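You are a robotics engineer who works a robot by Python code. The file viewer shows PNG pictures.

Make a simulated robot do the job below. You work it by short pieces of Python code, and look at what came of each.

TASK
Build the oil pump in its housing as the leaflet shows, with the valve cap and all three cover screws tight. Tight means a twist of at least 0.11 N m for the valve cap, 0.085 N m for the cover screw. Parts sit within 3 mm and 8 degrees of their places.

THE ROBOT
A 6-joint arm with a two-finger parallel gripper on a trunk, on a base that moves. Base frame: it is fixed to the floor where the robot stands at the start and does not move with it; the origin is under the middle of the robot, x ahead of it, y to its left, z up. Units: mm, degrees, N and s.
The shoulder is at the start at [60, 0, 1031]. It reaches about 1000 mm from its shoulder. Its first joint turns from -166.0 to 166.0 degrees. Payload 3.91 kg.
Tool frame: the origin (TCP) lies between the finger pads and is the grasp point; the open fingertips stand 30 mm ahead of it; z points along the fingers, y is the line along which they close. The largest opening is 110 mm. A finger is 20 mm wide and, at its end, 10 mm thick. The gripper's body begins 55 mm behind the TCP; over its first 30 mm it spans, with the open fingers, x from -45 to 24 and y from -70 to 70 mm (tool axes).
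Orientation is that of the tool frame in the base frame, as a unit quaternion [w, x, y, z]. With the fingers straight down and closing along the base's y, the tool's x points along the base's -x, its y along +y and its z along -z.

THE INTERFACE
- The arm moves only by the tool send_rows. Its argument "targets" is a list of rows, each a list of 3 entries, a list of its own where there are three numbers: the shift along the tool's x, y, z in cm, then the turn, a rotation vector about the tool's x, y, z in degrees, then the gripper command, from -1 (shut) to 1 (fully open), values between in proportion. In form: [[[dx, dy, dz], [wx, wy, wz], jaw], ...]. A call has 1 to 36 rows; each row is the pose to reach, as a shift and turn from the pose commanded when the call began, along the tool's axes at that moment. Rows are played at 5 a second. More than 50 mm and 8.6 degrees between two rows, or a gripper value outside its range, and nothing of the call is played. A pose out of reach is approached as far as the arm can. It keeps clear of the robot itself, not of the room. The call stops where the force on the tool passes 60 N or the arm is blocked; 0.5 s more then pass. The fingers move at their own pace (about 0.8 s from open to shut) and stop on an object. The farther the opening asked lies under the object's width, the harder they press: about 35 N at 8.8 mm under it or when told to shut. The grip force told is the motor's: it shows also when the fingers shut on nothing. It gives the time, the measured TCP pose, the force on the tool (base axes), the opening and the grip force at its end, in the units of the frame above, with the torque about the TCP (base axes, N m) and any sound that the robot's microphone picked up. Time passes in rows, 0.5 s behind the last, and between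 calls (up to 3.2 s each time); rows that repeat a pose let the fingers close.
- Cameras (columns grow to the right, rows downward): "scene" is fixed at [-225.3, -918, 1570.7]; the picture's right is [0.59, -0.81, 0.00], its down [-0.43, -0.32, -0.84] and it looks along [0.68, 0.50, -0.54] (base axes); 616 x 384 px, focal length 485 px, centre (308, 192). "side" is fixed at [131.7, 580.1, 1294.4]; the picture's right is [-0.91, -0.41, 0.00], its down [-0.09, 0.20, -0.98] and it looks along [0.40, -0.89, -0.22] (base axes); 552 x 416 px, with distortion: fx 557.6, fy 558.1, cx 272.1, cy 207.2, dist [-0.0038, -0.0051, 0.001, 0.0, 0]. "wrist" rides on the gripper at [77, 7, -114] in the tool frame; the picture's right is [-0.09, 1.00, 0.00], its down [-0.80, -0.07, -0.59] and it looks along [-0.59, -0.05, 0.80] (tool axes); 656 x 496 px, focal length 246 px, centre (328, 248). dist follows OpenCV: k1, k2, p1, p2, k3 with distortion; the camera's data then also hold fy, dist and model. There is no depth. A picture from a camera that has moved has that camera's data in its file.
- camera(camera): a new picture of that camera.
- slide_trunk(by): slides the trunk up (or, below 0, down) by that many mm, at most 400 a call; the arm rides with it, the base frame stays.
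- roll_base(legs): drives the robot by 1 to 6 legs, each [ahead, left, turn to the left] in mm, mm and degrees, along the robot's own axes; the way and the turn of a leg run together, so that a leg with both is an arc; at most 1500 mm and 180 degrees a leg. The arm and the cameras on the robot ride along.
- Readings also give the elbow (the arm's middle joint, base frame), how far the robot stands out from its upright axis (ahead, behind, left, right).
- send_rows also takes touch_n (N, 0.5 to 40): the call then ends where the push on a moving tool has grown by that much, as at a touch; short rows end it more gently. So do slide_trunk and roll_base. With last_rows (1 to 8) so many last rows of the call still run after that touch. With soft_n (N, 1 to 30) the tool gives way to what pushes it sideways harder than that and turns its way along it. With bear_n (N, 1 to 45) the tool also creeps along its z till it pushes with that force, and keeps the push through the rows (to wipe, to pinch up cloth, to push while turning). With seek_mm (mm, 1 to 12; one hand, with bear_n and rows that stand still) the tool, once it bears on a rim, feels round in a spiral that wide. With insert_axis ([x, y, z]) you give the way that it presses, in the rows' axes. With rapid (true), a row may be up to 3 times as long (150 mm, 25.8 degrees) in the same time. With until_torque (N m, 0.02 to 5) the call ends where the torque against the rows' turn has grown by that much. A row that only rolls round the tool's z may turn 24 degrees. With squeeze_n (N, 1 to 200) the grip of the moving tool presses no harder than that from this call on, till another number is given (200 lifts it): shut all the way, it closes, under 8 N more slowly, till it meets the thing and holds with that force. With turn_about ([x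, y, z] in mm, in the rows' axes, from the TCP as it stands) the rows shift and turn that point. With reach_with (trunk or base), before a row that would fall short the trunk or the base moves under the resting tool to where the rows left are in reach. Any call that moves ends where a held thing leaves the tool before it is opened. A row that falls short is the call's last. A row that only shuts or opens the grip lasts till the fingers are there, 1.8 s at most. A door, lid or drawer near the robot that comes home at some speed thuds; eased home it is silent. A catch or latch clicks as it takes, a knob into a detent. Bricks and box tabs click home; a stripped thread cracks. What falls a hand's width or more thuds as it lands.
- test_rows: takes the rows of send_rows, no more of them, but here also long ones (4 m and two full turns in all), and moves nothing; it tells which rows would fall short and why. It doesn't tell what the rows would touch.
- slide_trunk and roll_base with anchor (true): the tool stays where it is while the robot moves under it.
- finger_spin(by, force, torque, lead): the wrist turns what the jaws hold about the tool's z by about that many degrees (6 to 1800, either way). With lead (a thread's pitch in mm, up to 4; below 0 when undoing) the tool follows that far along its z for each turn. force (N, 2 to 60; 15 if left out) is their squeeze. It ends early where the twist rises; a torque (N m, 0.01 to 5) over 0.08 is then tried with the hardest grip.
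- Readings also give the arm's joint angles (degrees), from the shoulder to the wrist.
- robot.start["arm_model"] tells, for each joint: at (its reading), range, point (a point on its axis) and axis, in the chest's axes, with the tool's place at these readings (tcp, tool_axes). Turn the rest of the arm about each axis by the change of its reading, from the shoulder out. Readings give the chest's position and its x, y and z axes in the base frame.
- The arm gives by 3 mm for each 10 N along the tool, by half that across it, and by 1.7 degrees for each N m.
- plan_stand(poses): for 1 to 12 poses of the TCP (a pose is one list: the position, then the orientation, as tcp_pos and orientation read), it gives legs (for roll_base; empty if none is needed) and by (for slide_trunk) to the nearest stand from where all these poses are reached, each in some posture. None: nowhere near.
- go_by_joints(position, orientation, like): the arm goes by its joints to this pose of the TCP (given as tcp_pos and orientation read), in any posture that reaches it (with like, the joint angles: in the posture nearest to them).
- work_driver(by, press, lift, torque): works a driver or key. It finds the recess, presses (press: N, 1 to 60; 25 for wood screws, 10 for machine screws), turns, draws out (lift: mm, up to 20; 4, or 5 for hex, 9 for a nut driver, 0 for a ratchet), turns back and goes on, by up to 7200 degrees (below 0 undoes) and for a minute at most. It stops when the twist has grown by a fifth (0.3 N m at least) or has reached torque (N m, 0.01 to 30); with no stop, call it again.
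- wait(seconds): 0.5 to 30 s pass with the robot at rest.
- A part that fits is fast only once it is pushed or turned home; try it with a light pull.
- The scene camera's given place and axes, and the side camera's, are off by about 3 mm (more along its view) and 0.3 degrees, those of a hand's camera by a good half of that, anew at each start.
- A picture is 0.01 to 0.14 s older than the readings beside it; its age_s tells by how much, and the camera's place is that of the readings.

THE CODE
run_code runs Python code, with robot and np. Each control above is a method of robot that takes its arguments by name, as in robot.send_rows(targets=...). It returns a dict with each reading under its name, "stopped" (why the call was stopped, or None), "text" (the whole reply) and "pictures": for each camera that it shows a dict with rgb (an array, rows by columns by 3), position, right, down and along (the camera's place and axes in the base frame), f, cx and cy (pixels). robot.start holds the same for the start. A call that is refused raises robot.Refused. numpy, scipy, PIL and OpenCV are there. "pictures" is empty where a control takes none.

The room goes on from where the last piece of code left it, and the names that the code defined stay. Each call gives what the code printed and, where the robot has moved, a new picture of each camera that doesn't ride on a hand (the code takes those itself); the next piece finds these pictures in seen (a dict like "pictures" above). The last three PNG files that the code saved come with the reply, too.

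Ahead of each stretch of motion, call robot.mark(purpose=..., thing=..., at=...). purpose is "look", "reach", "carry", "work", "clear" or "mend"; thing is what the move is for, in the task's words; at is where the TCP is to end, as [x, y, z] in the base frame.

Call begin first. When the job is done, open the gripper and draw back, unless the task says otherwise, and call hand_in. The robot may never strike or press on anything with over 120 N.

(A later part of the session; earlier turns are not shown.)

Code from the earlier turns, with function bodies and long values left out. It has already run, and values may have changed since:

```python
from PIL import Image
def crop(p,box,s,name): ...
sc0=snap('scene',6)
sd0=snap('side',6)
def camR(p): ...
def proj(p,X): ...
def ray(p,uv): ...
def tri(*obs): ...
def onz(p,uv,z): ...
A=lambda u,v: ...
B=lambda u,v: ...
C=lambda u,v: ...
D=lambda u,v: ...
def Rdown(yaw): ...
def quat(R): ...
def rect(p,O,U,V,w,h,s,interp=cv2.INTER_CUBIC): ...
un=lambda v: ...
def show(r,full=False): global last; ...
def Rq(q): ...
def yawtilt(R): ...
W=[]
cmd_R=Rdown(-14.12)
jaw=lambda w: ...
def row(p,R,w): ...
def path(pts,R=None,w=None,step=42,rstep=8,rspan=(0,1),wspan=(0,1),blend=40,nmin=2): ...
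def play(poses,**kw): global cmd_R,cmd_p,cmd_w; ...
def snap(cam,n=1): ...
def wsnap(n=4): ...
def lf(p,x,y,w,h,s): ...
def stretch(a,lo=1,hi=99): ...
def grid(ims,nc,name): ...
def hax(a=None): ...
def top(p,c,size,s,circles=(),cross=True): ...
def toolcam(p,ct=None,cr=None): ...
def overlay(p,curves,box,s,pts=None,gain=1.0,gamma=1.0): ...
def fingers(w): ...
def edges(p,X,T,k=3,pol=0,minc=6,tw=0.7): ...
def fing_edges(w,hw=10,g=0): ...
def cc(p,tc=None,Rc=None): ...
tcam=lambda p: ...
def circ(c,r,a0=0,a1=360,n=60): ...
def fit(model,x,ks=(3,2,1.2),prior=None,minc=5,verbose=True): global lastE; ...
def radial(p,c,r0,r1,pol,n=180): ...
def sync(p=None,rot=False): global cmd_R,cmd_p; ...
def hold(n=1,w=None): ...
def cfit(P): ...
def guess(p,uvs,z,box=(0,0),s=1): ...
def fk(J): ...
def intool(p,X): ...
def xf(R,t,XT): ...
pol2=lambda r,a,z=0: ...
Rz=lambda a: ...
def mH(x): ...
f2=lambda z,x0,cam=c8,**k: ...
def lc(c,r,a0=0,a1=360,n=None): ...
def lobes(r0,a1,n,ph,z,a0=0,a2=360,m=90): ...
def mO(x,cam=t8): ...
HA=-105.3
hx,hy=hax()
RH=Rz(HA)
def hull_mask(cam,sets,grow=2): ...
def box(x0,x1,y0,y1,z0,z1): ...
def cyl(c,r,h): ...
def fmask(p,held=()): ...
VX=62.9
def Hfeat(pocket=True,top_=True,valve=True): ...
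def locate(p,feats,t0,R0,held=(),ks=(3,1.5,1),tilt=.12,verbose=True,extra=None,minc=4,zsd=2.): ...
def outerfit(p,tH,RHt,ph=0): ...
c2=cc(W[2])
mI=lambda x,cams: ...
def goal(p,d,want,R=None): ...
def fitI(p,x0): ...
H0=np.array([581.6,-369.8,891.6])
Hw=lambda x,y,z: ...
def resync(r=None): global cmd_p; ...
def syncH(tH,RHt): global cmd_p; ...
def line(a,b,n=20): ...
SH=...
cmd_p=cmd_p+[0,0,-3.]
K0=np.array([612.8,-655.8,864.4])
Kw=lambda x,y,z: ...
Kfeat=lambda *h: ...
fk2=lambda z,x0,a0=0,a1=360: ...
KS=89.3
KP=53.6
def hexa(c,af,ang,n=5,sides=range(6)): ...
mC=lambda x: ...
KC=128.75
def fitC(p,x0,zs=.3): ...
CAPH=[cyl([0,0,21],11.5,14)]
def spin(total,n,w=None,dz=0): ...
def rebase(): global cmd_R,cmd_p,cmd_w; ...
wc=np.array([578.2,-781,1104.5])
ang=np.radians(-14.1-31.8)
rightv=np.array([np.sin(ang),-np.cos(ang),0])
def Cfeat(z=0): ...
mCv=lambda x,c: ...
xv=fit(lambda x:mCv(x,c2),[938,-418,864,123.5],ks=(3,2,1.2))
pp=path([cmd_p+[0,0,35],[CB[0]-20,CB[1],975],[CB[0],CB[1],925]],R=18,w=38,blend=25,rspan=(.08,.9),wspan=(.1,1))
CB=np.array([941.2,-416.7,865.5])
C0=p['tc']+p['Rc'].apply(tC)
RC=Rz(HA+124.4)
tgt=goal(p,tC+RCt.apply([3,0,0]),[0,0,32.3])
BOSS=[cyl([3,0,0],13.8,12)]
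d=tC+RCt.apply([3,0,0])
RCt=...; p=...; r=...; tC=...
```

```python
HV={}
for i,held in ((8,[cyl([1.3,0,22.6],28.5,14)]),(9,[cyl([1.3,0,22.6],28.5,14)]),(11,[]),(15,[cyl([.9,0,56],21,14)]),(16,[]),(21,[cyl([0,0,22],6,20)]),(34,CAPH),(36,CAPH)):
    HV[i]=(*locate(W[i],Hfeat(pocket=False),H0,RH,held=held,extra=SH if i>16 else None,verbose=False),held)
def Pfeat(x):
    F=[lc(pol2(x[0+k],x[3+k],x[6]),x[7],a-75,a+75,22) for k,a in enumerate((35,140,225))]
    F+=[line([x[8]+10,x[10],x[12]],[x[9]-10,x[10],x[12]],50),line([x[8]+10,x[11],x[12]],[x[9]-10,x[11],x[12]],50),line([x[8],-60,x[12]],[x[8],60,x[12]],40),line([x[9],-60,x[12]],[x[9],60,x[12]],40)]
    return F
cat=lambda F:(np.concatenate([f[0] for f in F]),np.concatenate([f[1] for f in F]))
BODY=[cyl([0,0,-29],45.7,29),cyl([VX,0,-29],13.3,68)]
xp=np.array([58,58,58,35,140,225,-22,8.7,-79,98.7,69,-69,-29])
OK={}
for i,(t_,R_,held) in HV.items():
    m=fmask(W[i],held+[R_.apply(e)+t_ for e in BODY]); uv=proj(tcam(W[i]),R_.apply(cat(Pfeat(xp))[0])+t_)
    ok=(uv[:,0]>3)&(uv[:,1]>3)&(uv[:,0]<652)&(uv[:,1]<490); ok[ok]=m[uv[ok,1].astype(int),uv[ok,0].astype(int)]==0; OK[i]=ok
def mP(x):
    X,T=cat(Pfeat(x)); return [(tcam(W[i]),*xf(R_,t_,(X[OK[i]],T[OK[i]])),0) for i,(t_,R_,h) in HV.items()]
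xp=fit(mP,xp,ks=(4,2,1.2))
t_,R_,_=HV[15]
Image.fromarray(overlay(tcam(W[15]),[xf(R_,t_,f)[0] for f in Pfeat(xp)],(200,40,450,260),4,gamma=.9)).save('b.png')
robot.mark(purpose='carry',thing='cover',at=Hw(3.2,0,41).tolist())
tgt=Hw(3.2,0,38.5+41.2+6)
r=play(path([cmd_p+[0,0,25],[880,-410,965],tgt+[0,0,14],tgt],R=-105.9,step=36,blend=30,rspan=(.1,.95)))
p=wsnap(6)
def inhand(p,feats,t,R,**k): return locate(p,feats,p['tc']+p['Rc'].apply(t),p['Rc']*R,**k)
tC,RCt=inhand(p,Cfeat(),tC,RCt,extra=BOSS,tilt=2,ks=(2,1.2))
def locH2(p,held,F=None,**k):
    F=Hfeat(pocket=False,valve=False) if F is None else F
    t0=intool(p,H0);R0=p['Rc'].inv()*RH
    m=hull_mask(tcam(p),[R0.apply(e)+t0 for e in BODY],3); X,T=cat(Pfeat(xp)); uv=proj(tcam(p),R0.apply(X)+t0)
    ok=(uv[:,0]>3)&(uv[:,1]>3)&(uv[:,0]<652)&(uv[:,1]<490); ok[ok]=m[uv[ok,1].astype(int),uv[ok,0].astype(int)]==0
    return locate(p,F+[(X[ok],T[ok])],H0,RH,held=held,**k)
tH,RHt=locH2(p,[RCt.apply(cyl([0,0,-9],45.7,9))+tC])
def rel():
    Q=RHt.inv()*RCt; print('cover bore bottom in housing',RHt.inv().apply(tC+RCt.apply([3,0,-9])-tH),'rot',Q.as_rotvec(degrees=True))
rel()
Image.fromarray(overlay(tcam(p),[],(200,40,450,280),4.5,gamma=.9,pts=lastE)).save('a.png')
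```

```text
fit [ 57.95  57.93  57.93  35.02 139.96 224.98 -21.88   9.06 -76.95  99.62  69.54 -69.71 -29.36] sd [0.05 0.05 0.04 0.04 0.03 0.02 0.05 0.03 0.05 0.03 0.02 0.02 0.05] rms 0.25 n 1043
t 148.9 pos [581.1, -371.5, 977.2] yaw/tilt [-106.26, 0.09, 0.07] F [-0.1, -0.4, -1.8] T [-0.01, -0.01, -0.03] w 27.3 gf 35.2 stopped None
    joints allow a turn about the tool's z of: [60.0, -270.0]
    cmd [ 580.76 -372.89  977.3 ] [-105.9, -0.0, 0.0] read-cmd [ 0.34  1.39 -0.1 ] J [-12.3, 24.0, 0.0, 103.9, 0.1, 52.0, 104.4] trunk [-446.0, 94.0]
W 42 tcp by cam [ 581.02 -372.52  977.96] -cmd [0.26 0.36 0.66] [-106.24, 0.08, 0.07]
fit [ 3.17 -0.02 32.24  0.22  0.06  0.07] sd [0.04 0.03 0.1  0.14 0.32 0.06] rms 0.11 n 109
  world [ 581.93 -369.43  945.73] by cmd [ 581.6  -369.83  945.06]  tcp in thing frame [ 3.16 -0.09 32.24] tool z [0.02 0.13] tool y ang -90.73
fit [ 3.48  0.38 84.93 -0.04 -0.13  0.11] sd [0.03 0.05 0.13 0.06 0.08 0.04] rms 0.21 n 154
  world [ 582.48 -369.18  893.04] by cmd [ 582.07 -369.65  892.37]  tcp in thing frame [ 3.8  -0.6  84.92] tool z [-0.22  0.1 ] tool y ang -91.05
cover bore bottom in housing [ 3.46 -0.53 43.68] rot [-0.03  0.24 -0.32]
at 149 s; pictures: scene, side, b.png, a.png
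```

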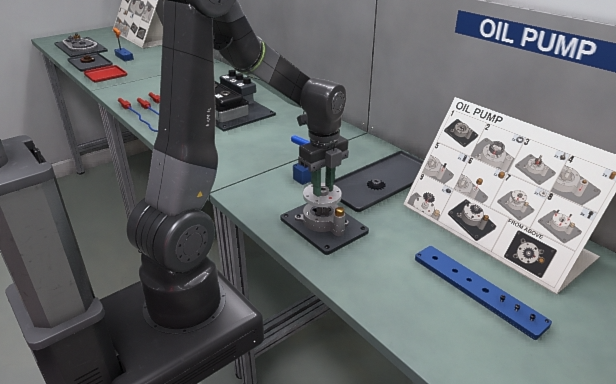

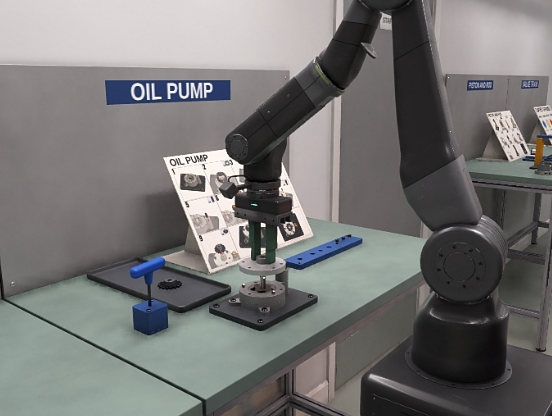

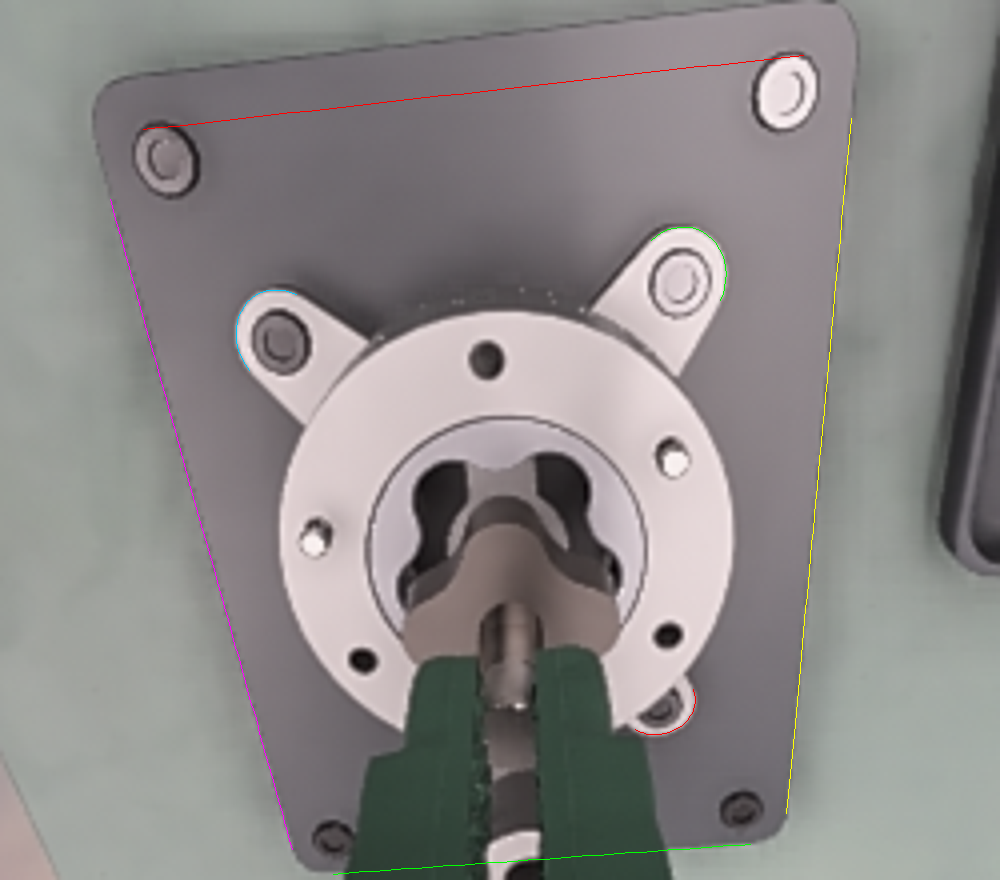

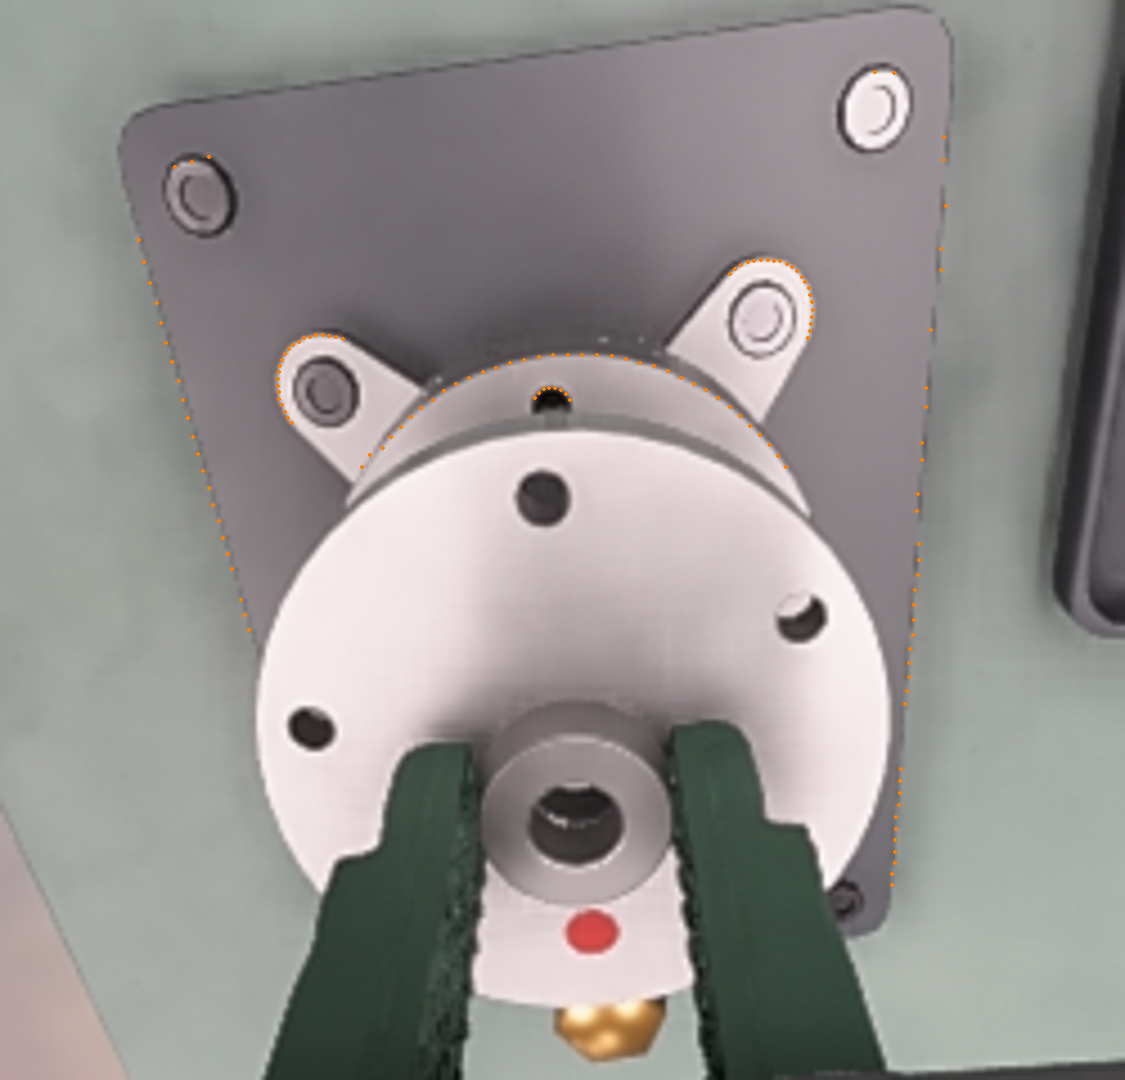

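```python
xp[8]=-86.5
xp=fit(mP,xp,ks=(3,1.5,1.2))
tH,RHt=locH2(p,[RCt.apply(cyl([0,0,-9],45.7,9))+tC]); rel()
def dd(c,r,h,ang):
    a=np.degrees(np.arcsin(h/r)); L=np.sqrt(r*r-h*h)*.75
    F=[lc([0,0,0],r,-a+6,a-6,10),lc([0,0,0],r,180-a+6,180+a-6,10),line([-L,h,0],[L,h,0],8),line([-L,-h,0],[L,-h,0],8)]
    return xf(Rz(ang),np.asarray(c,float),cat(F))
xs=fit(lambda x:[(tcam(W[i]),*xf(HV[i][1],HV[i][0],dd(x[:3],x[3],x[4],x[5])),0) for i in (21,34,36)],[3,0,38.5,5.8,3.8,0],ks=(2,1.2))
grid([overlay(tcam(W[i]),[xf(HV[i][1],HV[i][0],dd(xs[:3],*xs[3:]))[0]],tuple(np.r_[u-20,u+20].tolist()),10) for i in (21,34,36) for u in [proj(tcam(W[i]),HV[i][1].apply(xs[:3])+HV[i][0])[0].astype(int)]],3,'a.png')
```

```text
fit [ 57.96  57.93  57.93  35.02 139.96 224.98 -21.88   9.06 -85.19 100.24  70.21 -70.28 -30.6 ] sd [0.05 0.05 0.04 0.04 0.03 0.02 0.05 0.03 0.02 0.03 0.02 0.02 0.04] rms 0.23 n 1204
fit [ 3.41  0.37 85.37 -0.1  -0.05  0.03] sd [0.03 0.05 0.12 0.06 0.07 0.03] rms 0.18 n 179
  world [ 582.45 -369.24  892.6 ] by cmd [ 582.04 -369.7   891.93]  tcp in thing frame [ 3.63 -0.67 85.36] tool z [-0.15  0.16] tool y ang -90.97
cover bore bottom in housing [ 3.34 -0.56 44.12] rot [ 0.03  0.16 -0.24]
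fit [ 2.73  0.19 37.88  5.95  3.99  0.86] sd [0.02 0.03 0.06 0.02 0.03 0.73] rms 0.22 n 104
at 149 s; pictures: a.png
```

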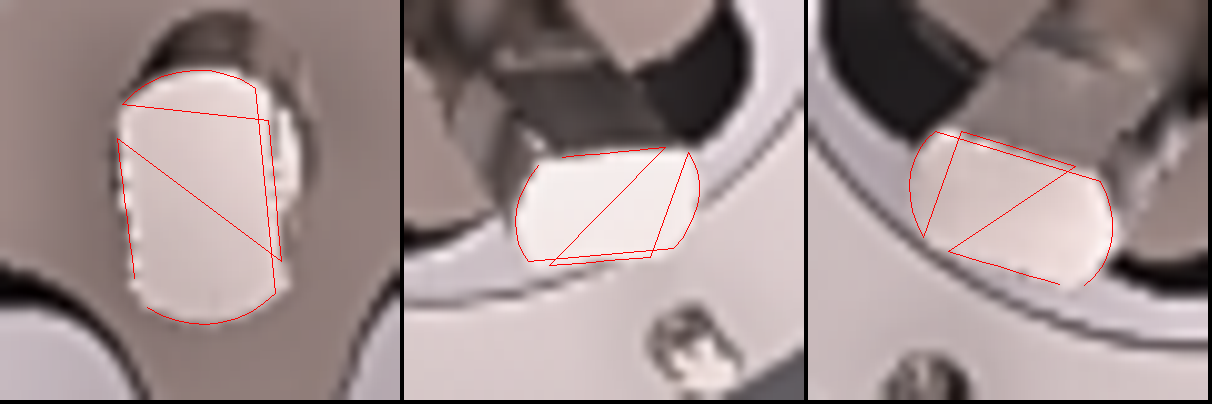

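```python
a=cmd_p-hx*.55+hy*.6; Rn=Rz(.25)*cmd_R; z0=cmd_p[2]; b0=85.36
r=play([(a+[0,0,-z],Rn,0) for z in (2,4.5,6.5,8.5,12,16,19,22,25,29,33,36,38,40,42,44)],touch_n=4)
p=wsnap(4)
tC,RCt=inhand(p,Cfeat(),tC,RCt,extra=BOSS,tilt=2,ks=(2,1.2))
tH,RHt=locH2(p,[RCt.apply(cyl([0,0,-9],45.7,9))+tC]); rel()
if r['stopped']: cmd_p[2]=z0-(b0-RHt.inv().apply(-tH)[2])-.3
Image.fromarray(overlay(tcam(p),[],(220,80,440,280),4.5,gamma=.9)).save('a.png')
sd=snap('side',4); sc=snap('scene',4); grid([overlay(sd,[],(228,250,302,315),9),overlay(sc,[],(288,180,360,245),9)],2,'c.png')
```

```text
t 152.3 pos [579.8, -371.7, 939.5] yaw/tilt [-106.26, 0.07, -0.09] F [0.6, -0.5, -3.3] T [-0.02, -0.03, 0.02] w 27.3 gf 35.4 stopped stopped in row 14: the force on the tool changed by as much as was asked; the commanded pose now lies on the row's line, as far along as the tool got
    joints allow a turn about the tool's z of: [60.0, -270.0] | stopped in row 14: the force on the tool changed by as much as was asked; the commanded pose now lies on the row's line, as far along as the tool got
    cmd [ 581.48 -372.51  933.3 ] [-105.65, -0.0, 0.0] read-cmd [-1.68  0.81  6.2 ] J [-12.5, 28.3, 0.0, 106.0, 0.0, 45.5, 104.5] trunk [-446.0, 94.0]
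W 43 tcp by cam [ 580.54 -370.95  939.65] -cmd [-0.94  1.57  6.35] [-106.22, 0.14, 0.07]
fit [ 3.16 -0.03 32.24 -0.03 -0.19  0.08] sd [0.04 0.03 0.09 0.14 0.32 0.06] rms 0.11 n 111
  world [ 581.47 -367.87  907.42] by cmd [ 582.3  -369.47  901.06]  tcp in thing frame [ 3.25 -0.1  32.23] tool z [-0.17  0.15] tool y ang -90.81
fit [ 2.92  0.29 47.84 -0.03 -0.04  0.07] sd [0.04 0.07 0.08 0.08 0.07 0.03] rms 0.17 n 138
  world [ 581.75 -368.17  891.81] by cmd [ 582.55 -369.78  885.46]  tcp in thing frame [ 3.03 -0.46 47.83] tool z [-0.15  0.14] tool y ang -90.99
cover bore bottom in housing [ 2.8  -0.37  6.6 ] rot [-0.01 -0.03 -0.18]
at 152 s; pictures: scene, side, a.png, c.png
```

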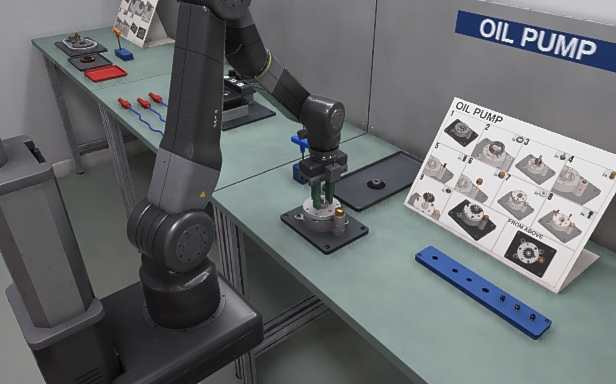

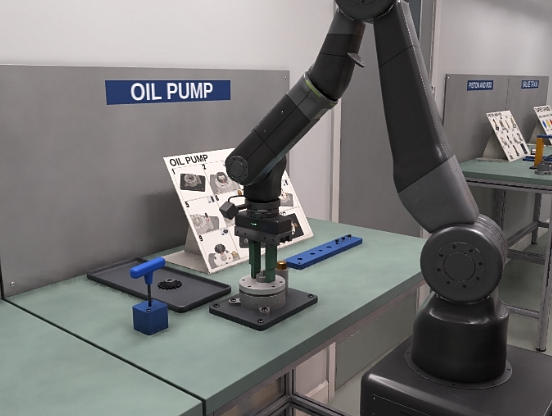

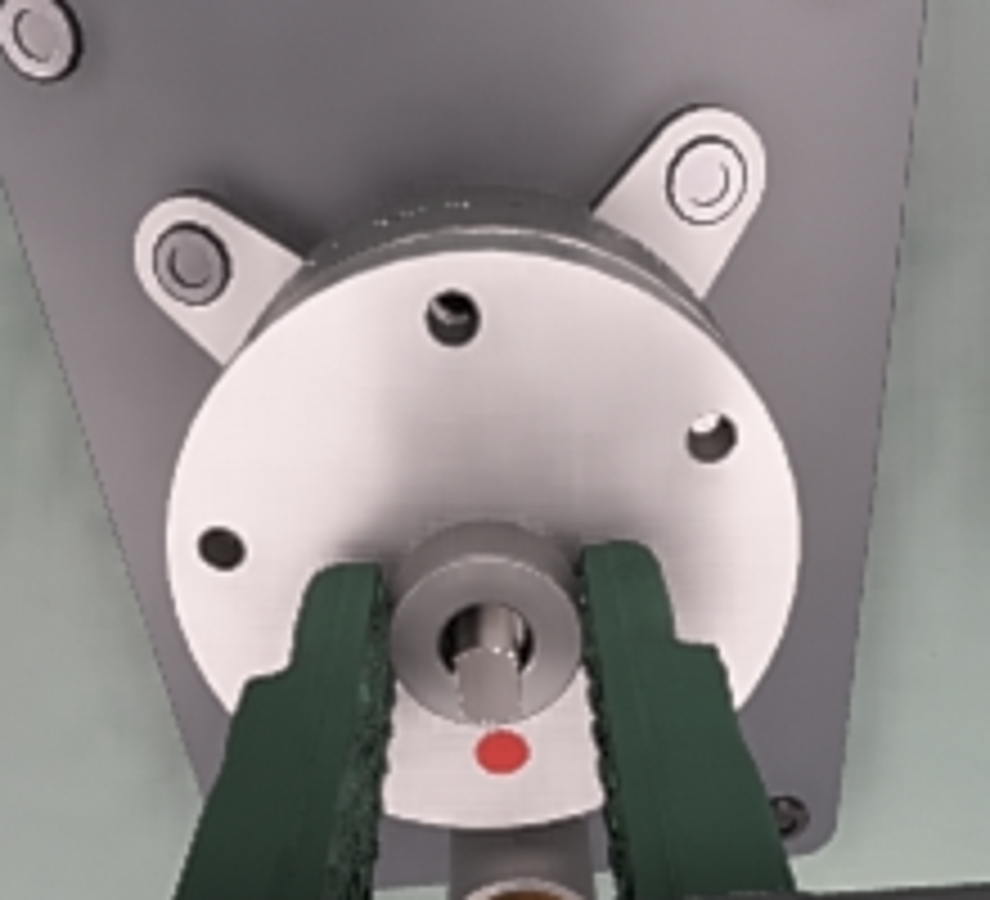

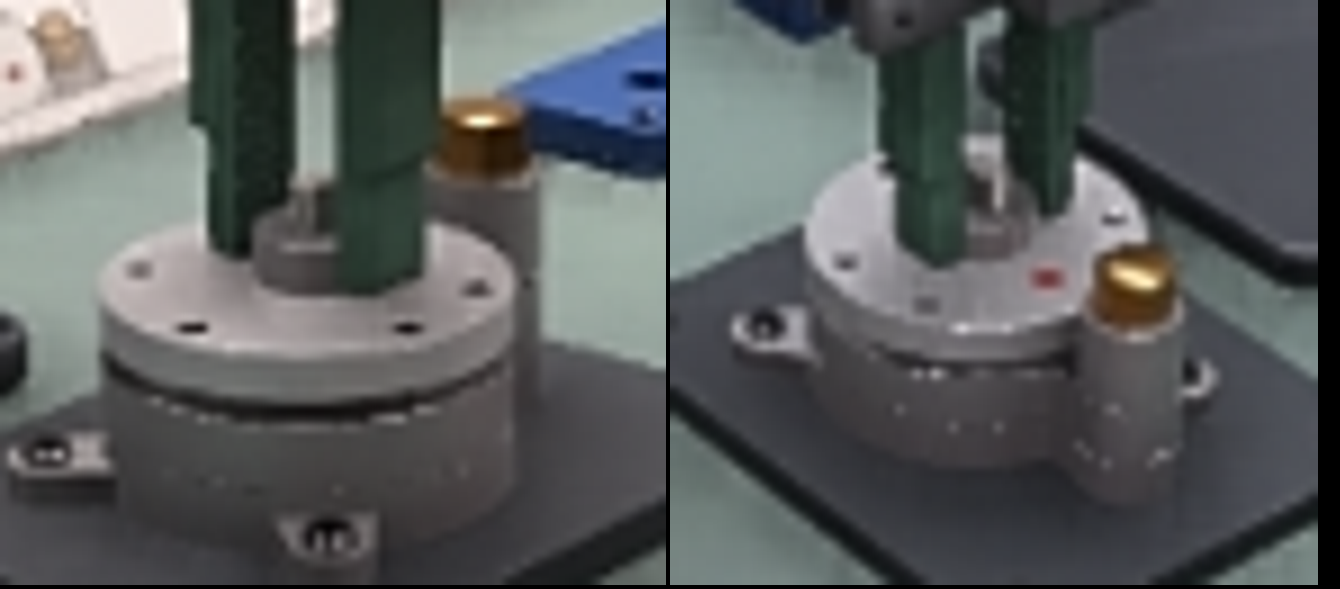

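```python
a=cmd_p+hx*.15+hy*.35; Rn=Rz(.25)*cmd_R; z0=cmd_p[2]; b0=47.83
r=play([(a+[0,0,-z],Rn,0) for z in (0.2,1.2,2.5,4,5.5,7,8.5,10)],touch_n=9)
p=wsnap(4)
tC,RCt=inhand(p,Cfeat(),tC,RCt,extra=BOSS,tilt=2,ks=(2,1.2))
tH,RHt=locH2(p,[RCt.apply(cyl([0,0,-10],45.7,10))+tC]); rel()
cmd_p[2]=z0-(b0-RHt.inv().apply(-tH)[2]) if r['stopped'] else cmd_p[2]
Image.fromarray(overlay(tcam(p),[],(220,80,440,280),4.5,gamma=.9)).save('a.png')
sd=snap('side',4); sc=snap('scene',4); grid([overlay(sd,[],(228,250,302,315),9),overlay(sc,[],(288,180,360,245),9)],2,'c.png')
```

```text
t 154.5 pos [581.8, -372.4, 936.1] yaw/tilt [-105.69, 0.07, -0.09] F [-0.8, -1.4, -2.0] T [-0.07, 0.02, -0.03] w 27.3 gf 35.4 stopped stopped in row 8: the force on the tool changed by as much as was asked; the commanded pose now lies on the row's line, as far along as the tool got
    joints allow a turn about the tool's z of: [60.0, -270.0] | stopped in row 8: the force on the tool changed by as much as was asked; the commanded pose now lies on the row's line, as far along as the tool got
    cmd [ 581.78 -372.75  929.47] [-105.4, -0.0, 0.0] read-cmd [0.02 0.35 6.63] J [-12.5, 29.0, 0.0, 106.0, -0.1, 44.9, 104.1] trunk [-446.0, 94.0]
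W 44 tcp by cam [ 581.12 -372.07  935.56] -cmd [-0.66  0.68  6.09] [-105.8, -0.09, -0.09]
fit [ 3.17 -0.   32.2   0.14  0.18 -0.1 ] sd [0.04 0.03 0.1  0.14 0.32 0.06] rms 0.13 n 109
  world [ 581.93 -369.06  903.35] by cmd [ 582.62 -369.69  897.27]  tcp in thing frame [ 3.17 -0.05 32.2 ] tool z [0.   0.02] tool y ang -90.71
fit [ 2.85 -0.44 43.41 -0.06 -0.14 -0.02] sd [0.04 0.07 0.08 0.08 0.07 0.02] rms 0.17 n 140
  world [ 581.41 -369.28  892.14] by cmd [ 582.11 -369.89  886.06]  tcp in thing frame [ 2.87  0.41 43.41] tool z [-0.02  0.  ] tool y ang -90.48
cover bore bottom in housing [2.68 0.44 2.21] rot [-0.02  0.02  0.23]
at 154 s; pictures: scene, side, a.png, c.png
```

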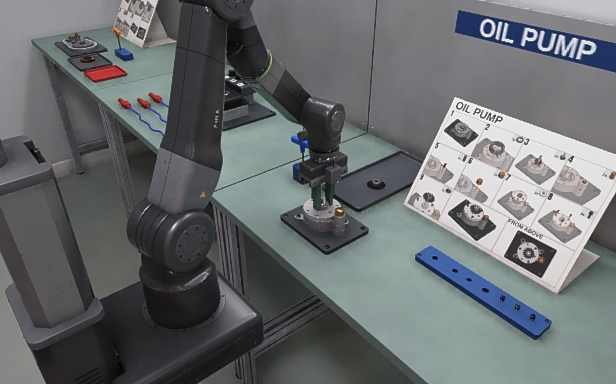

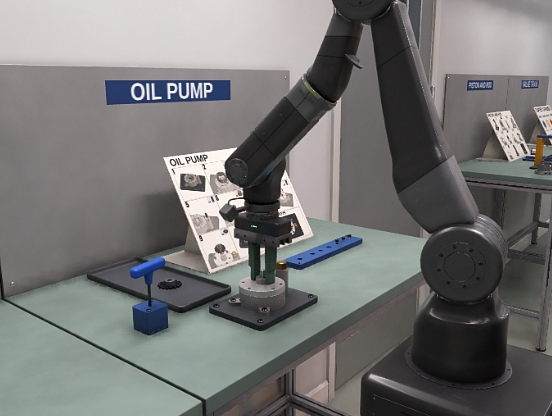

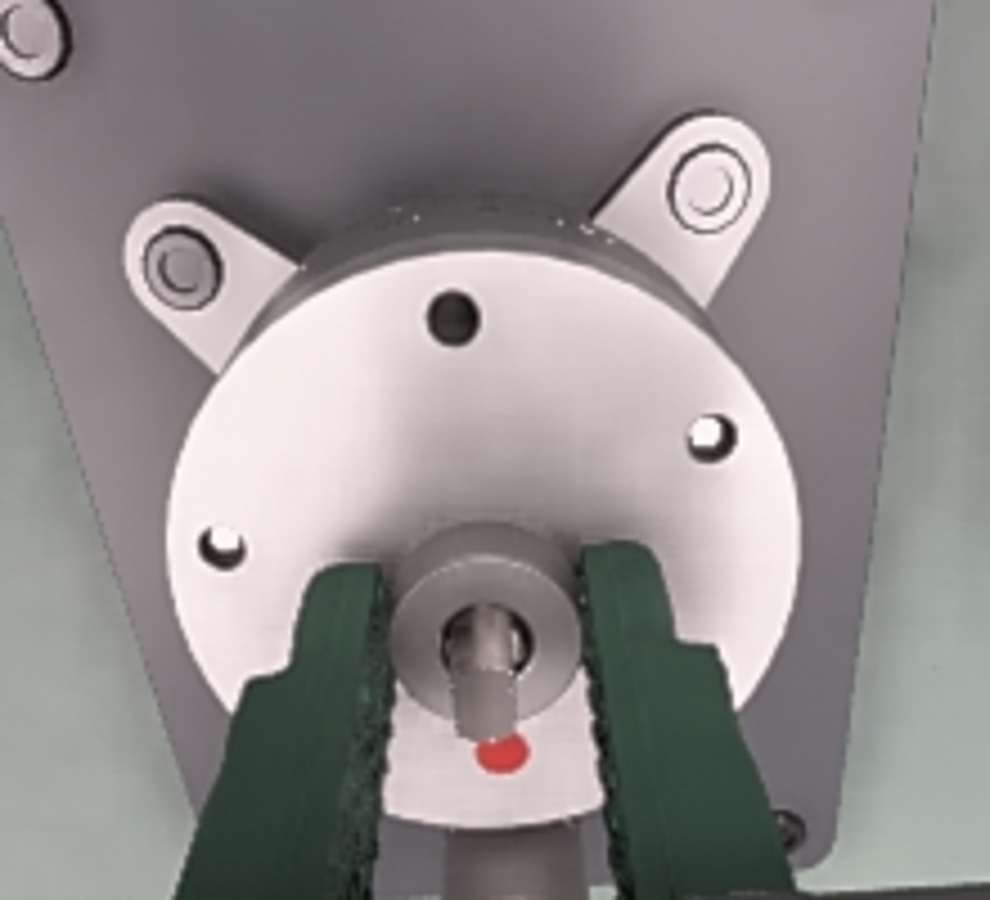

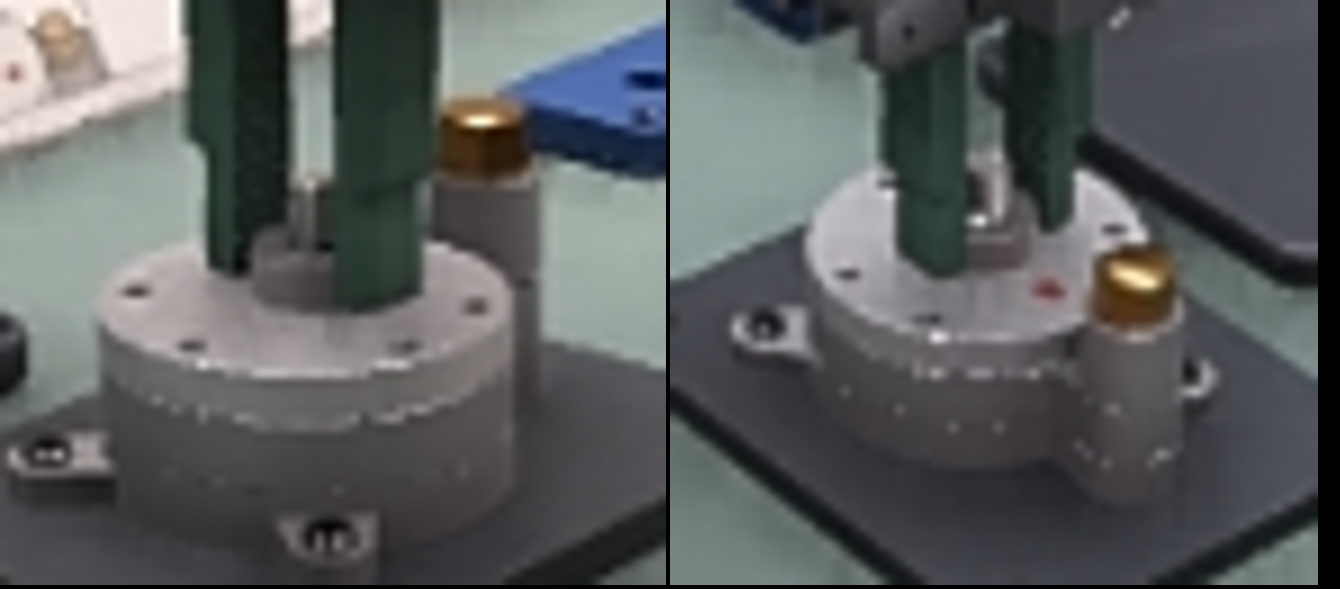

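```python
r=play([(cmd_p-hy*.3+[0,0,-z],cmd_R,0) for z in (1.2,2.4)])
robot.mark(purpose='clear',thing='cover',at=(cmd_p+[0,0,40]).tolist())
r=play(hold(1,36))
p=wsnap(4)
tC,RCt=inhand(p,Cfeat(),tC,RCt,extra=BOSS,tilt=2,ks=(2,1.2))
tH,RHt=locH2(p,[RCt.apply(cyl([0,0,-10],45.7,10))+tC]); rel()
grid([overlay(tcam(W[i]),[],b,14,gamma=.6) for i,b in ((31,(290,225,325,260)),(25,(320,260,355,290)))]+[overlay(sd0,[],(328,230,363,252),14),overlay(sc0,[],(495,288,540,328),11)],2,'a.png')
for u in [(951,707),(1010,744),(1072,783),(886,663)]:
    print(RH.inv().apply(onz(sc0,D(*u)[1],877.5)-K0))
```

```text
t 155.1 pos [581.3, -372.3, 936.0] yaw/tilt [-105.69, 0.32, -0.04] F [1.3, -0.4, 3.3] T [0.07, 0.23, 0.07] w 27.3 gf 35.0 stopped None
    joints allow a turn about the tool's z of: [60.0, -270.0]
    cmd [ 581.49 -372.67  932.66] [-105.4, -0.0, 0.0] read-cmd [-0.19  0.37  3.34] J [-12.5, 29.0, 0.0, 106.2, -0.1, 44.7, 104.1] trunk [-446.0, 94.0]
t 156.6 pos [581.8, -372.2, 936.1] yaw/tilt [-105.69, 0.09, 0.07] F [0.0, 0.3, 0.5] T [0.0, -0.03, -0.04] w 36.2 gf 0.0 stopped None
    mean force: [-0.24, 0.31, 0.17] | joints allow a turn about the tool's z of: [60.0, -270.0]
    cmd [ 581.49 -372.67  932.66] [-105.4, -0.0, 0.0] read-cmd [0.31 0.47 3.44] J [-12.5, 29.0, 0.0, 106.0, 0.0, 45.0, 104.0] trunk [-446.0, 94.0]
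W 45 tcp by cam [ 581.19 -371.98  935.51] -cmd [-0.3   0.69  2.85] [-105.76, -0.13, -0.04]
fit [ 2.98 -0.12 32.27  0.08 -0.13 -0.06] sd [0.04 0.03 0.1  0.16 0.26 0.06] rms 0.14 n 107
  world [ 581.81 -369.1   903.24] by cmd [ 582.16 -369.76  900.38]  tcp in thing frame [ 3.06  0.12 32.26] tool z [-0.13 -0.06] tool y ang -90.65
fit [ 2.65 -0.38 43.46 -0.02 -0.12  0.01] sd [0.04 0.07 0.09 0.08 0.08 0.03] rms 0.21 n 136
  world [ 581.45 -369.35  892.05] by cmd [ 581.82 -370.01  889.2 ]  tcp in thing frame [ 2.69  0.43 43.46] tool z [-0.04 -0.09] tool y ang -90.47
cover bore bottom in housing [2.69 0.29 2.19] rot [-0.03 -0.09  0.18]
[169.15   0.08  13.1 ]
[201.26   0.26  13.1 ]
[233.56   0.36  13.1 ]
[130.7    1.92  13.1 ]
at 157 s; pictures: scene, side, a.png
```

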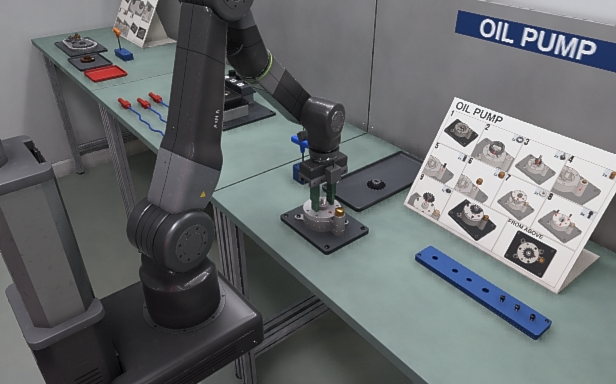

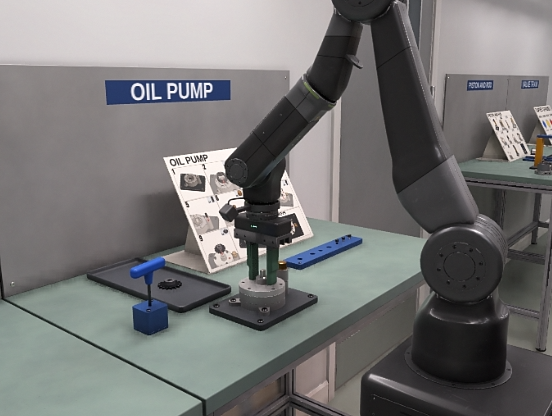

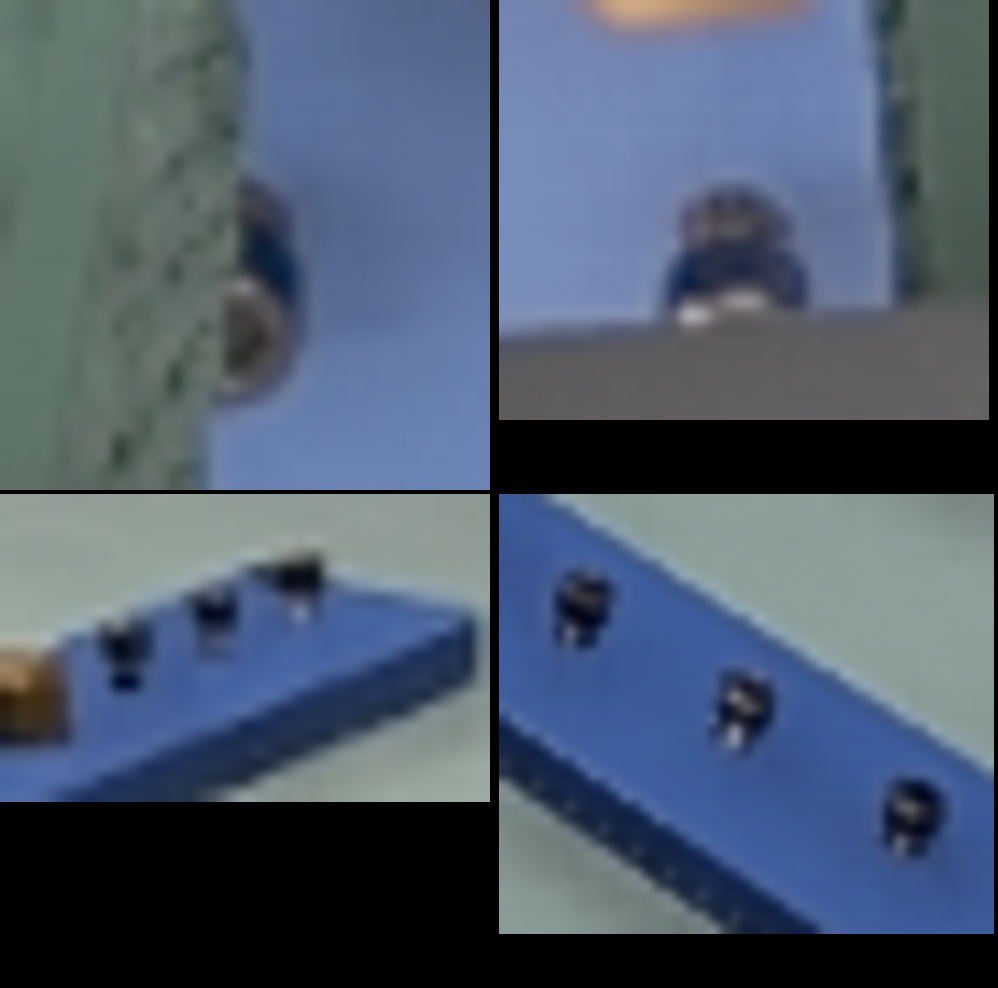

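```python
q=W[42]; t42,R42=inhand(q,Cfeat(),tC,RCt,extra=BOSS,tilt=2,ks=(2,1.2),verbose=False)
print('thick');fit(lambda x:[(tcam(q),*xf(R42,t42,lc([0,0,-x[0]],45.7,150,210,40)),0)],[10],ks=(1.5,1.2))
q2=W[39]; t39,R39=locate(q2,Cfeat(),C0,RC,extra=BOSS,ks=(4,2,1.2),verbose=False)
print('boss');fit(lambda x:[(tcam(w_),*xf(R_,t_,lc([x[2],0,x[0]],x[1])),0) for w_,t_,R_ in ((q,t42,R42),(q2,t39,R39))],[12,6.4,3],ks=(1.5,1.2),prior=lambda x:[(x[2]-3)/.01])
print('dowel');fit(lambda x:[(tcam(W[i]),*xf(HV[i][1],HV[i][0],lc(pol2(38,a,x[0]),x[1],n=20)),0) for i in (15,16) for a in (120,255)],[6,2.6],ks=(1.5,1.2))
sd=snap('side',8); sc=snap('scene',8)
# side camera shift from the bare housing
def shifted(c,x): 
    d=dict(c); d['cx']=c['cx']+x[0]; d['cy']=c['cy']+x[1]; return d
xsd=fit(lambda x:[(shifted(sd0,x),*xf(RH,H0,f),0) for f in (lc([0,0,0],45.7,60,330,60),lc([0,0,0],28.5))],[0,0],ks=(3,1.5))
xsc=fit(lambda x:[(shifted(sc0,x),*xf(RH,H0,f),0) for f in (lc([0,0,0],45.7,60,330,60),lc([0,0,0],28.5))],[0,0],ks=(3,1.5))
fit(lambda x:[(shifted(sd,xsd),*xf(RH,H0,lc([0,0,x[0]],45.7,110,260,60)),0)],[11],ks=(1.5,1.2))
grid([overlay(shifted(sd,xsd),[xf(RH,H0,lc([0,0,z],45.7,100,190))[0] for z in (0,10)],(228,265,302,315),14),overlay(tcam(q),[xf(R42,t42,lc([0,0,z],45.7,120,180))[0] for z in (0,-10,-11.2)],(280,120,380,160),11)],1,'a.png')
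```

```text
thick
fit [11.02] sd [0.14] rms 0.16 n 40
boss
fit [11.68  6.55  3.  ] sd [0.06 0.02 0.01] rms 0.17 n 79
dowel
fit [6.76 1.98] sd [0.08 0.02] rms 0.17 n 79
fit [1.87 1.01] sd [0.05 0.04] rms 0.20 n 94
fit [ 1.15 -0.88] sd [0.05 0.04] rms 0.20 n 99
fit [10.46] sd [0.09] rms 0.18 n 53
at 157 s; pictures: a.png
```

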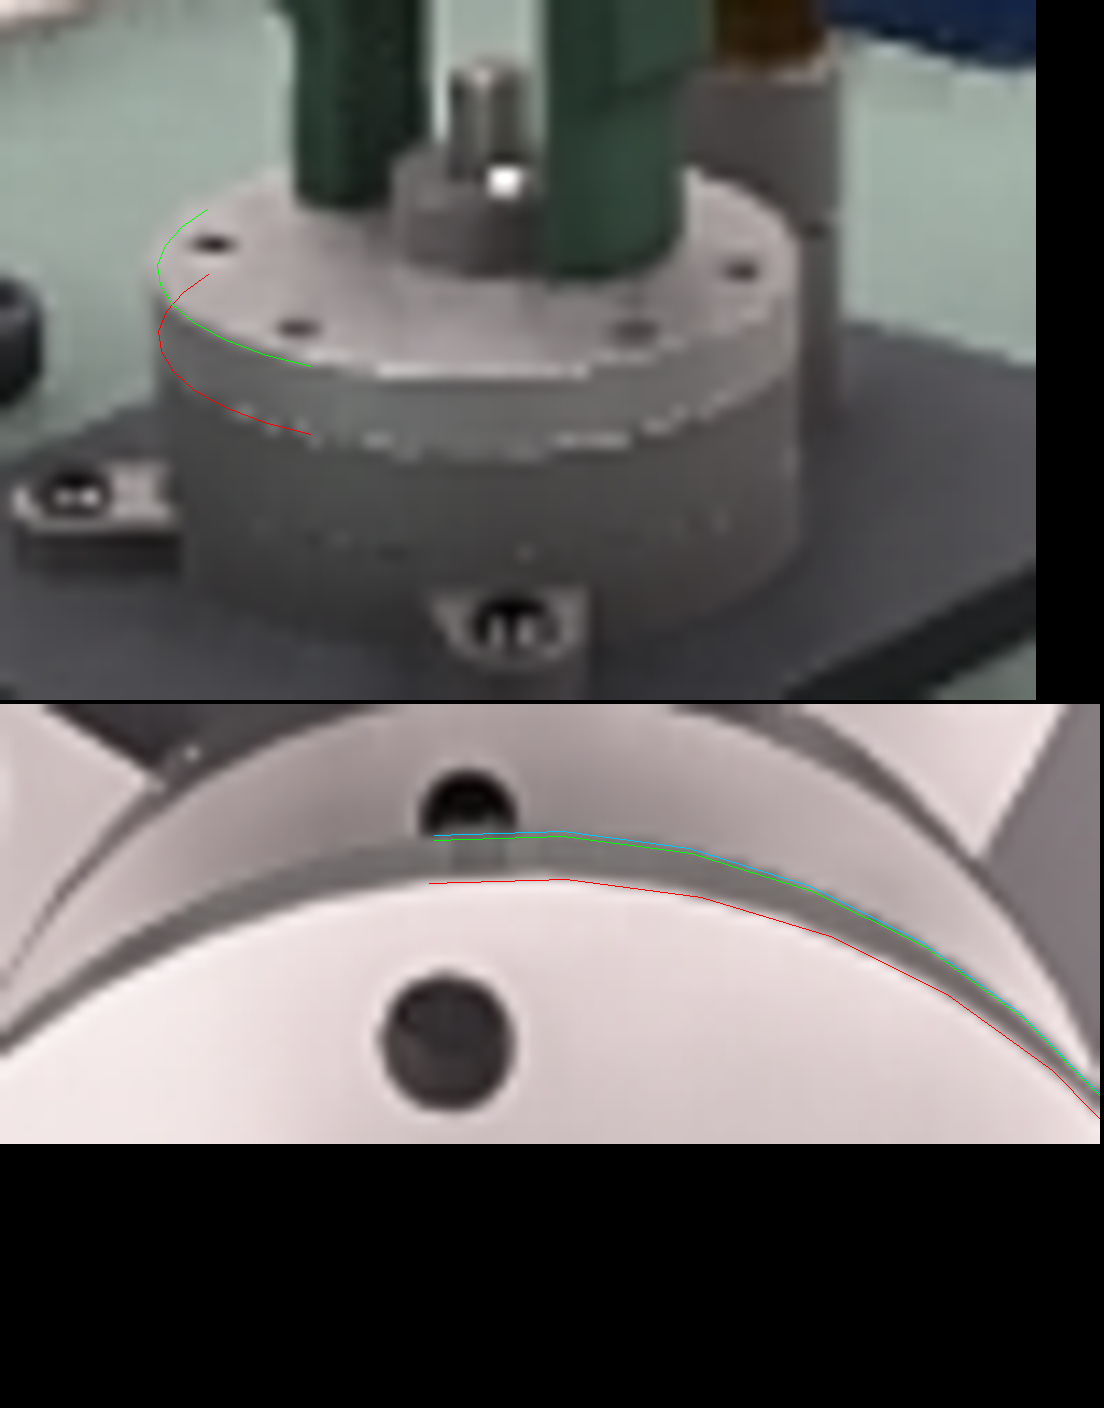

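```python
cmd_p=cmd_p+[0,0,.3]
KX=[167.3,199.4,231.6]
robot.mark(purpose='reach',thing='cover screw',at=Kw(KX[0],0,36).tolist())
r=play(path([cmd_p+[0,0,50],Hw(90,0,88),Kw(KX[0],0,76),Kw(KX[0],0,53)],R=5,w=18,step=42,blend=22,rspan=(.06,.98),wspan=(.2,1)))
p=wsnap(6); KH=[(KP,6.72),(KS,5.8),(KC,6.7)]
tK,RKt=locate(p,Kfeat(*KH),K0,RH,ks=(4,2,1.2))
Image.fromarray(overlay(tcam(p),[xf(RKt,tK,f)[0] for f in Kfeat(*KH)]+[xf(RKt,tK,lc([x,0,13],5))[0] for x in KX],(200,110,460,290),5.5,gamma=.7)).save('a.png')
```

```text
t 161.7 pos [566.2, -816.8, 916.8] yaw/tilt [4.7, -0.01, 0.23] F [1.1, 0.1, -0.1] T [-0.01, -0.03, 0.01] w 18.0 gf 0.0 stopped None
    joints allow a turn about the tool's z of: [220.0, -110.0]
    cmd [ 568.65 -817.17  917.4 ] [5.0, 0.0, 0.0] read-cmd [-2.45  0.37 -0.6 ] J [34.9, 55.1, 0.0, 59.1, 0.1, 65.9, -53.7] trunk [-446.0, 94.0]
W 46 tcp by cam [ 564.93 -817.9   918.24] -cmd [-3.72 -0.73  0.84] [4.55, -0.04, 0.24]
fit [-59.53 155.51  53.24  -0.02  -0.01  -0.04] sd [0.08 0.07 0.13 0.11 0.05 0.02] rms 0.17 n 283
  world [ 611.91 -657.94  865.63] by cmd [ 614.41 -657.06  864.16]  tcp in thing frame [166.7   -3.02  52.59] tool z [-0.23 -0.08] tool y ang 19.89
at 162 s; pictures: scene, side, a.png
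```

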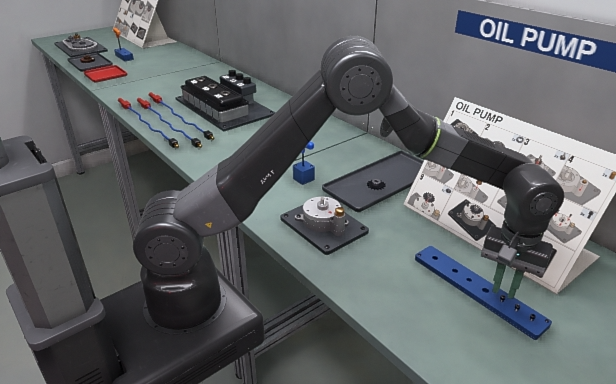

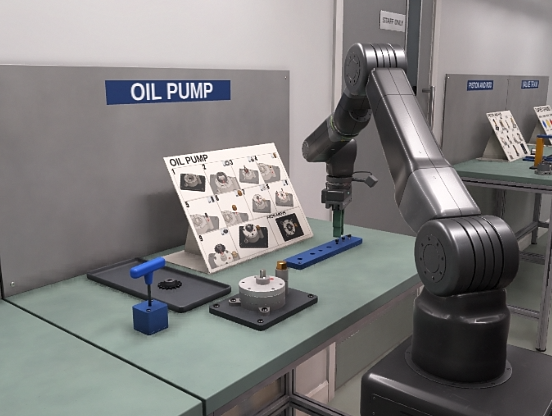

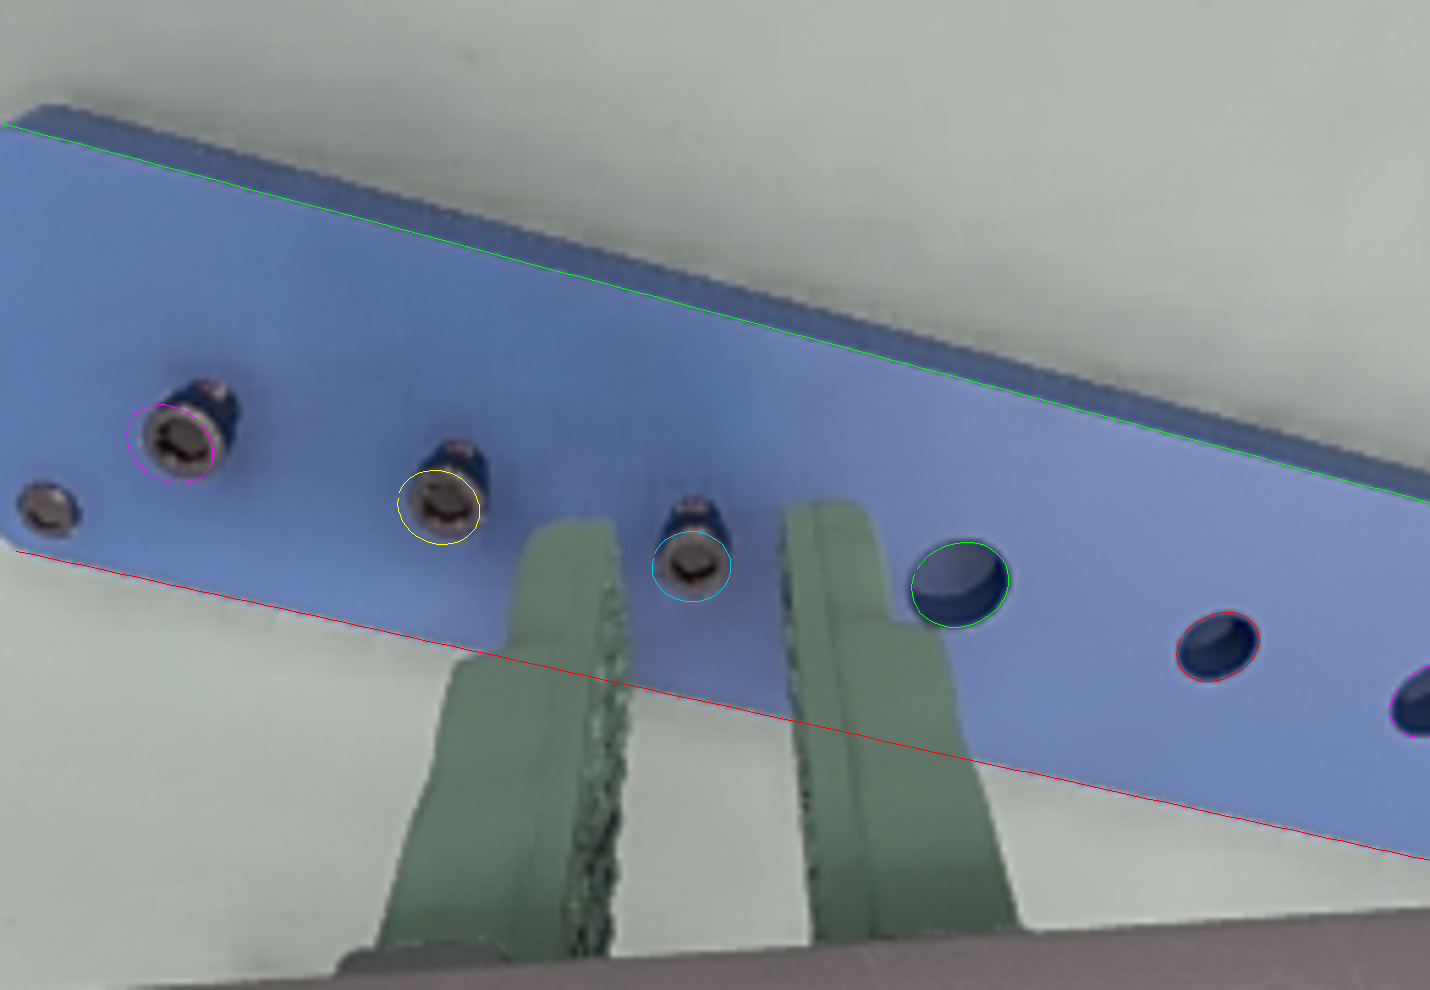

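```python
mS=lambda x:[(tcam(p),*xf(RKt,tK,f),0) for k in range(3) for f in (lc([x[k],0,x[3]],x[4],10-20*k,200-20*k,24),lc([x[k],0,0],x[5],240-20*k,330-20*k,8))]
xk=fit(mS,[167.1,198.7,230.1,13,5,3.8],ks=(1.5,1.2))
KX=xk[:3].tolist(); SZ=xk[3]
Image.fromarray(overlay(tcam(p),[m[1] for m in mS(xk)],(220,170,345,230),10,gamma=.7)).save('b.png')
tgt=goal(p,tK+RKt.apply([KX[0],0,SZ]),[0,0,24.0]); print(tgt)
r=play(path([tgt+[0,0,9],tgt],step=12,blend=6),touch_n=4)
p=wsnap(4); tK,RKt=locate(p,Kfeat(*KH),K0,RH,ks=(4,2,1.2)); d=tK+RKt.apply([KX[0],0,SZ]); print(d)
Image.fromarray(overlay(tcam(p),[lc(d,5)[0]],(300,185,360,245),11,gamma=.7)).save('a.png')
```

```text
fit [166.97 198.56 230.44  11.34   4.91   3.63] sd [0.06 0.06 0.05 0.14 0.05 0.05] rms 0.14 n 80
[ 571.47 -818.23  900.15]
t 162.8 pos [568.8, -819.3, 898.4] yaw/tilt [4.7, -0.01, 0.34] F [1.1, 0.6, -0.8] T [0.01, 0.01, -0.02] w 18.0 gf 0.0 stopped None
    joints allow a turn about the tool's z of: [220.0, -110.0]
    cmd [ 571.47 -818.23  900.15] [5.0, 0.0, 0.0] read-cmd [-2.67 -1.07 -1.75] J [34.8, 56.9, 0.0, 58.9, 0.1, 64.4, -53.5] trunk [-446.0, 94.0]
W 47 tcp by cam [ 568.39 -818.95  900.58] -cmd [-3.08 -0.72  0.44] [4.58, -0.01, 0.29]
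fit [-56.12 157.33  35.38  -0.02   0.03   0.  ] sd [0.07 0.07 0.12 0.11 0.05 0.02] rms 0.16 n 252
  world [ 611.76 -657.45  866.02] by cmd [ 613.67 -656.6   864.77]  tcp in thing frame [167.19   0.77  34.67] tool z [-0.24 -0.07] tool y ang 19.88
[ 0.66  0.37 23.33]
at 163 s; pictures: scene, side, b.png, a.png
```

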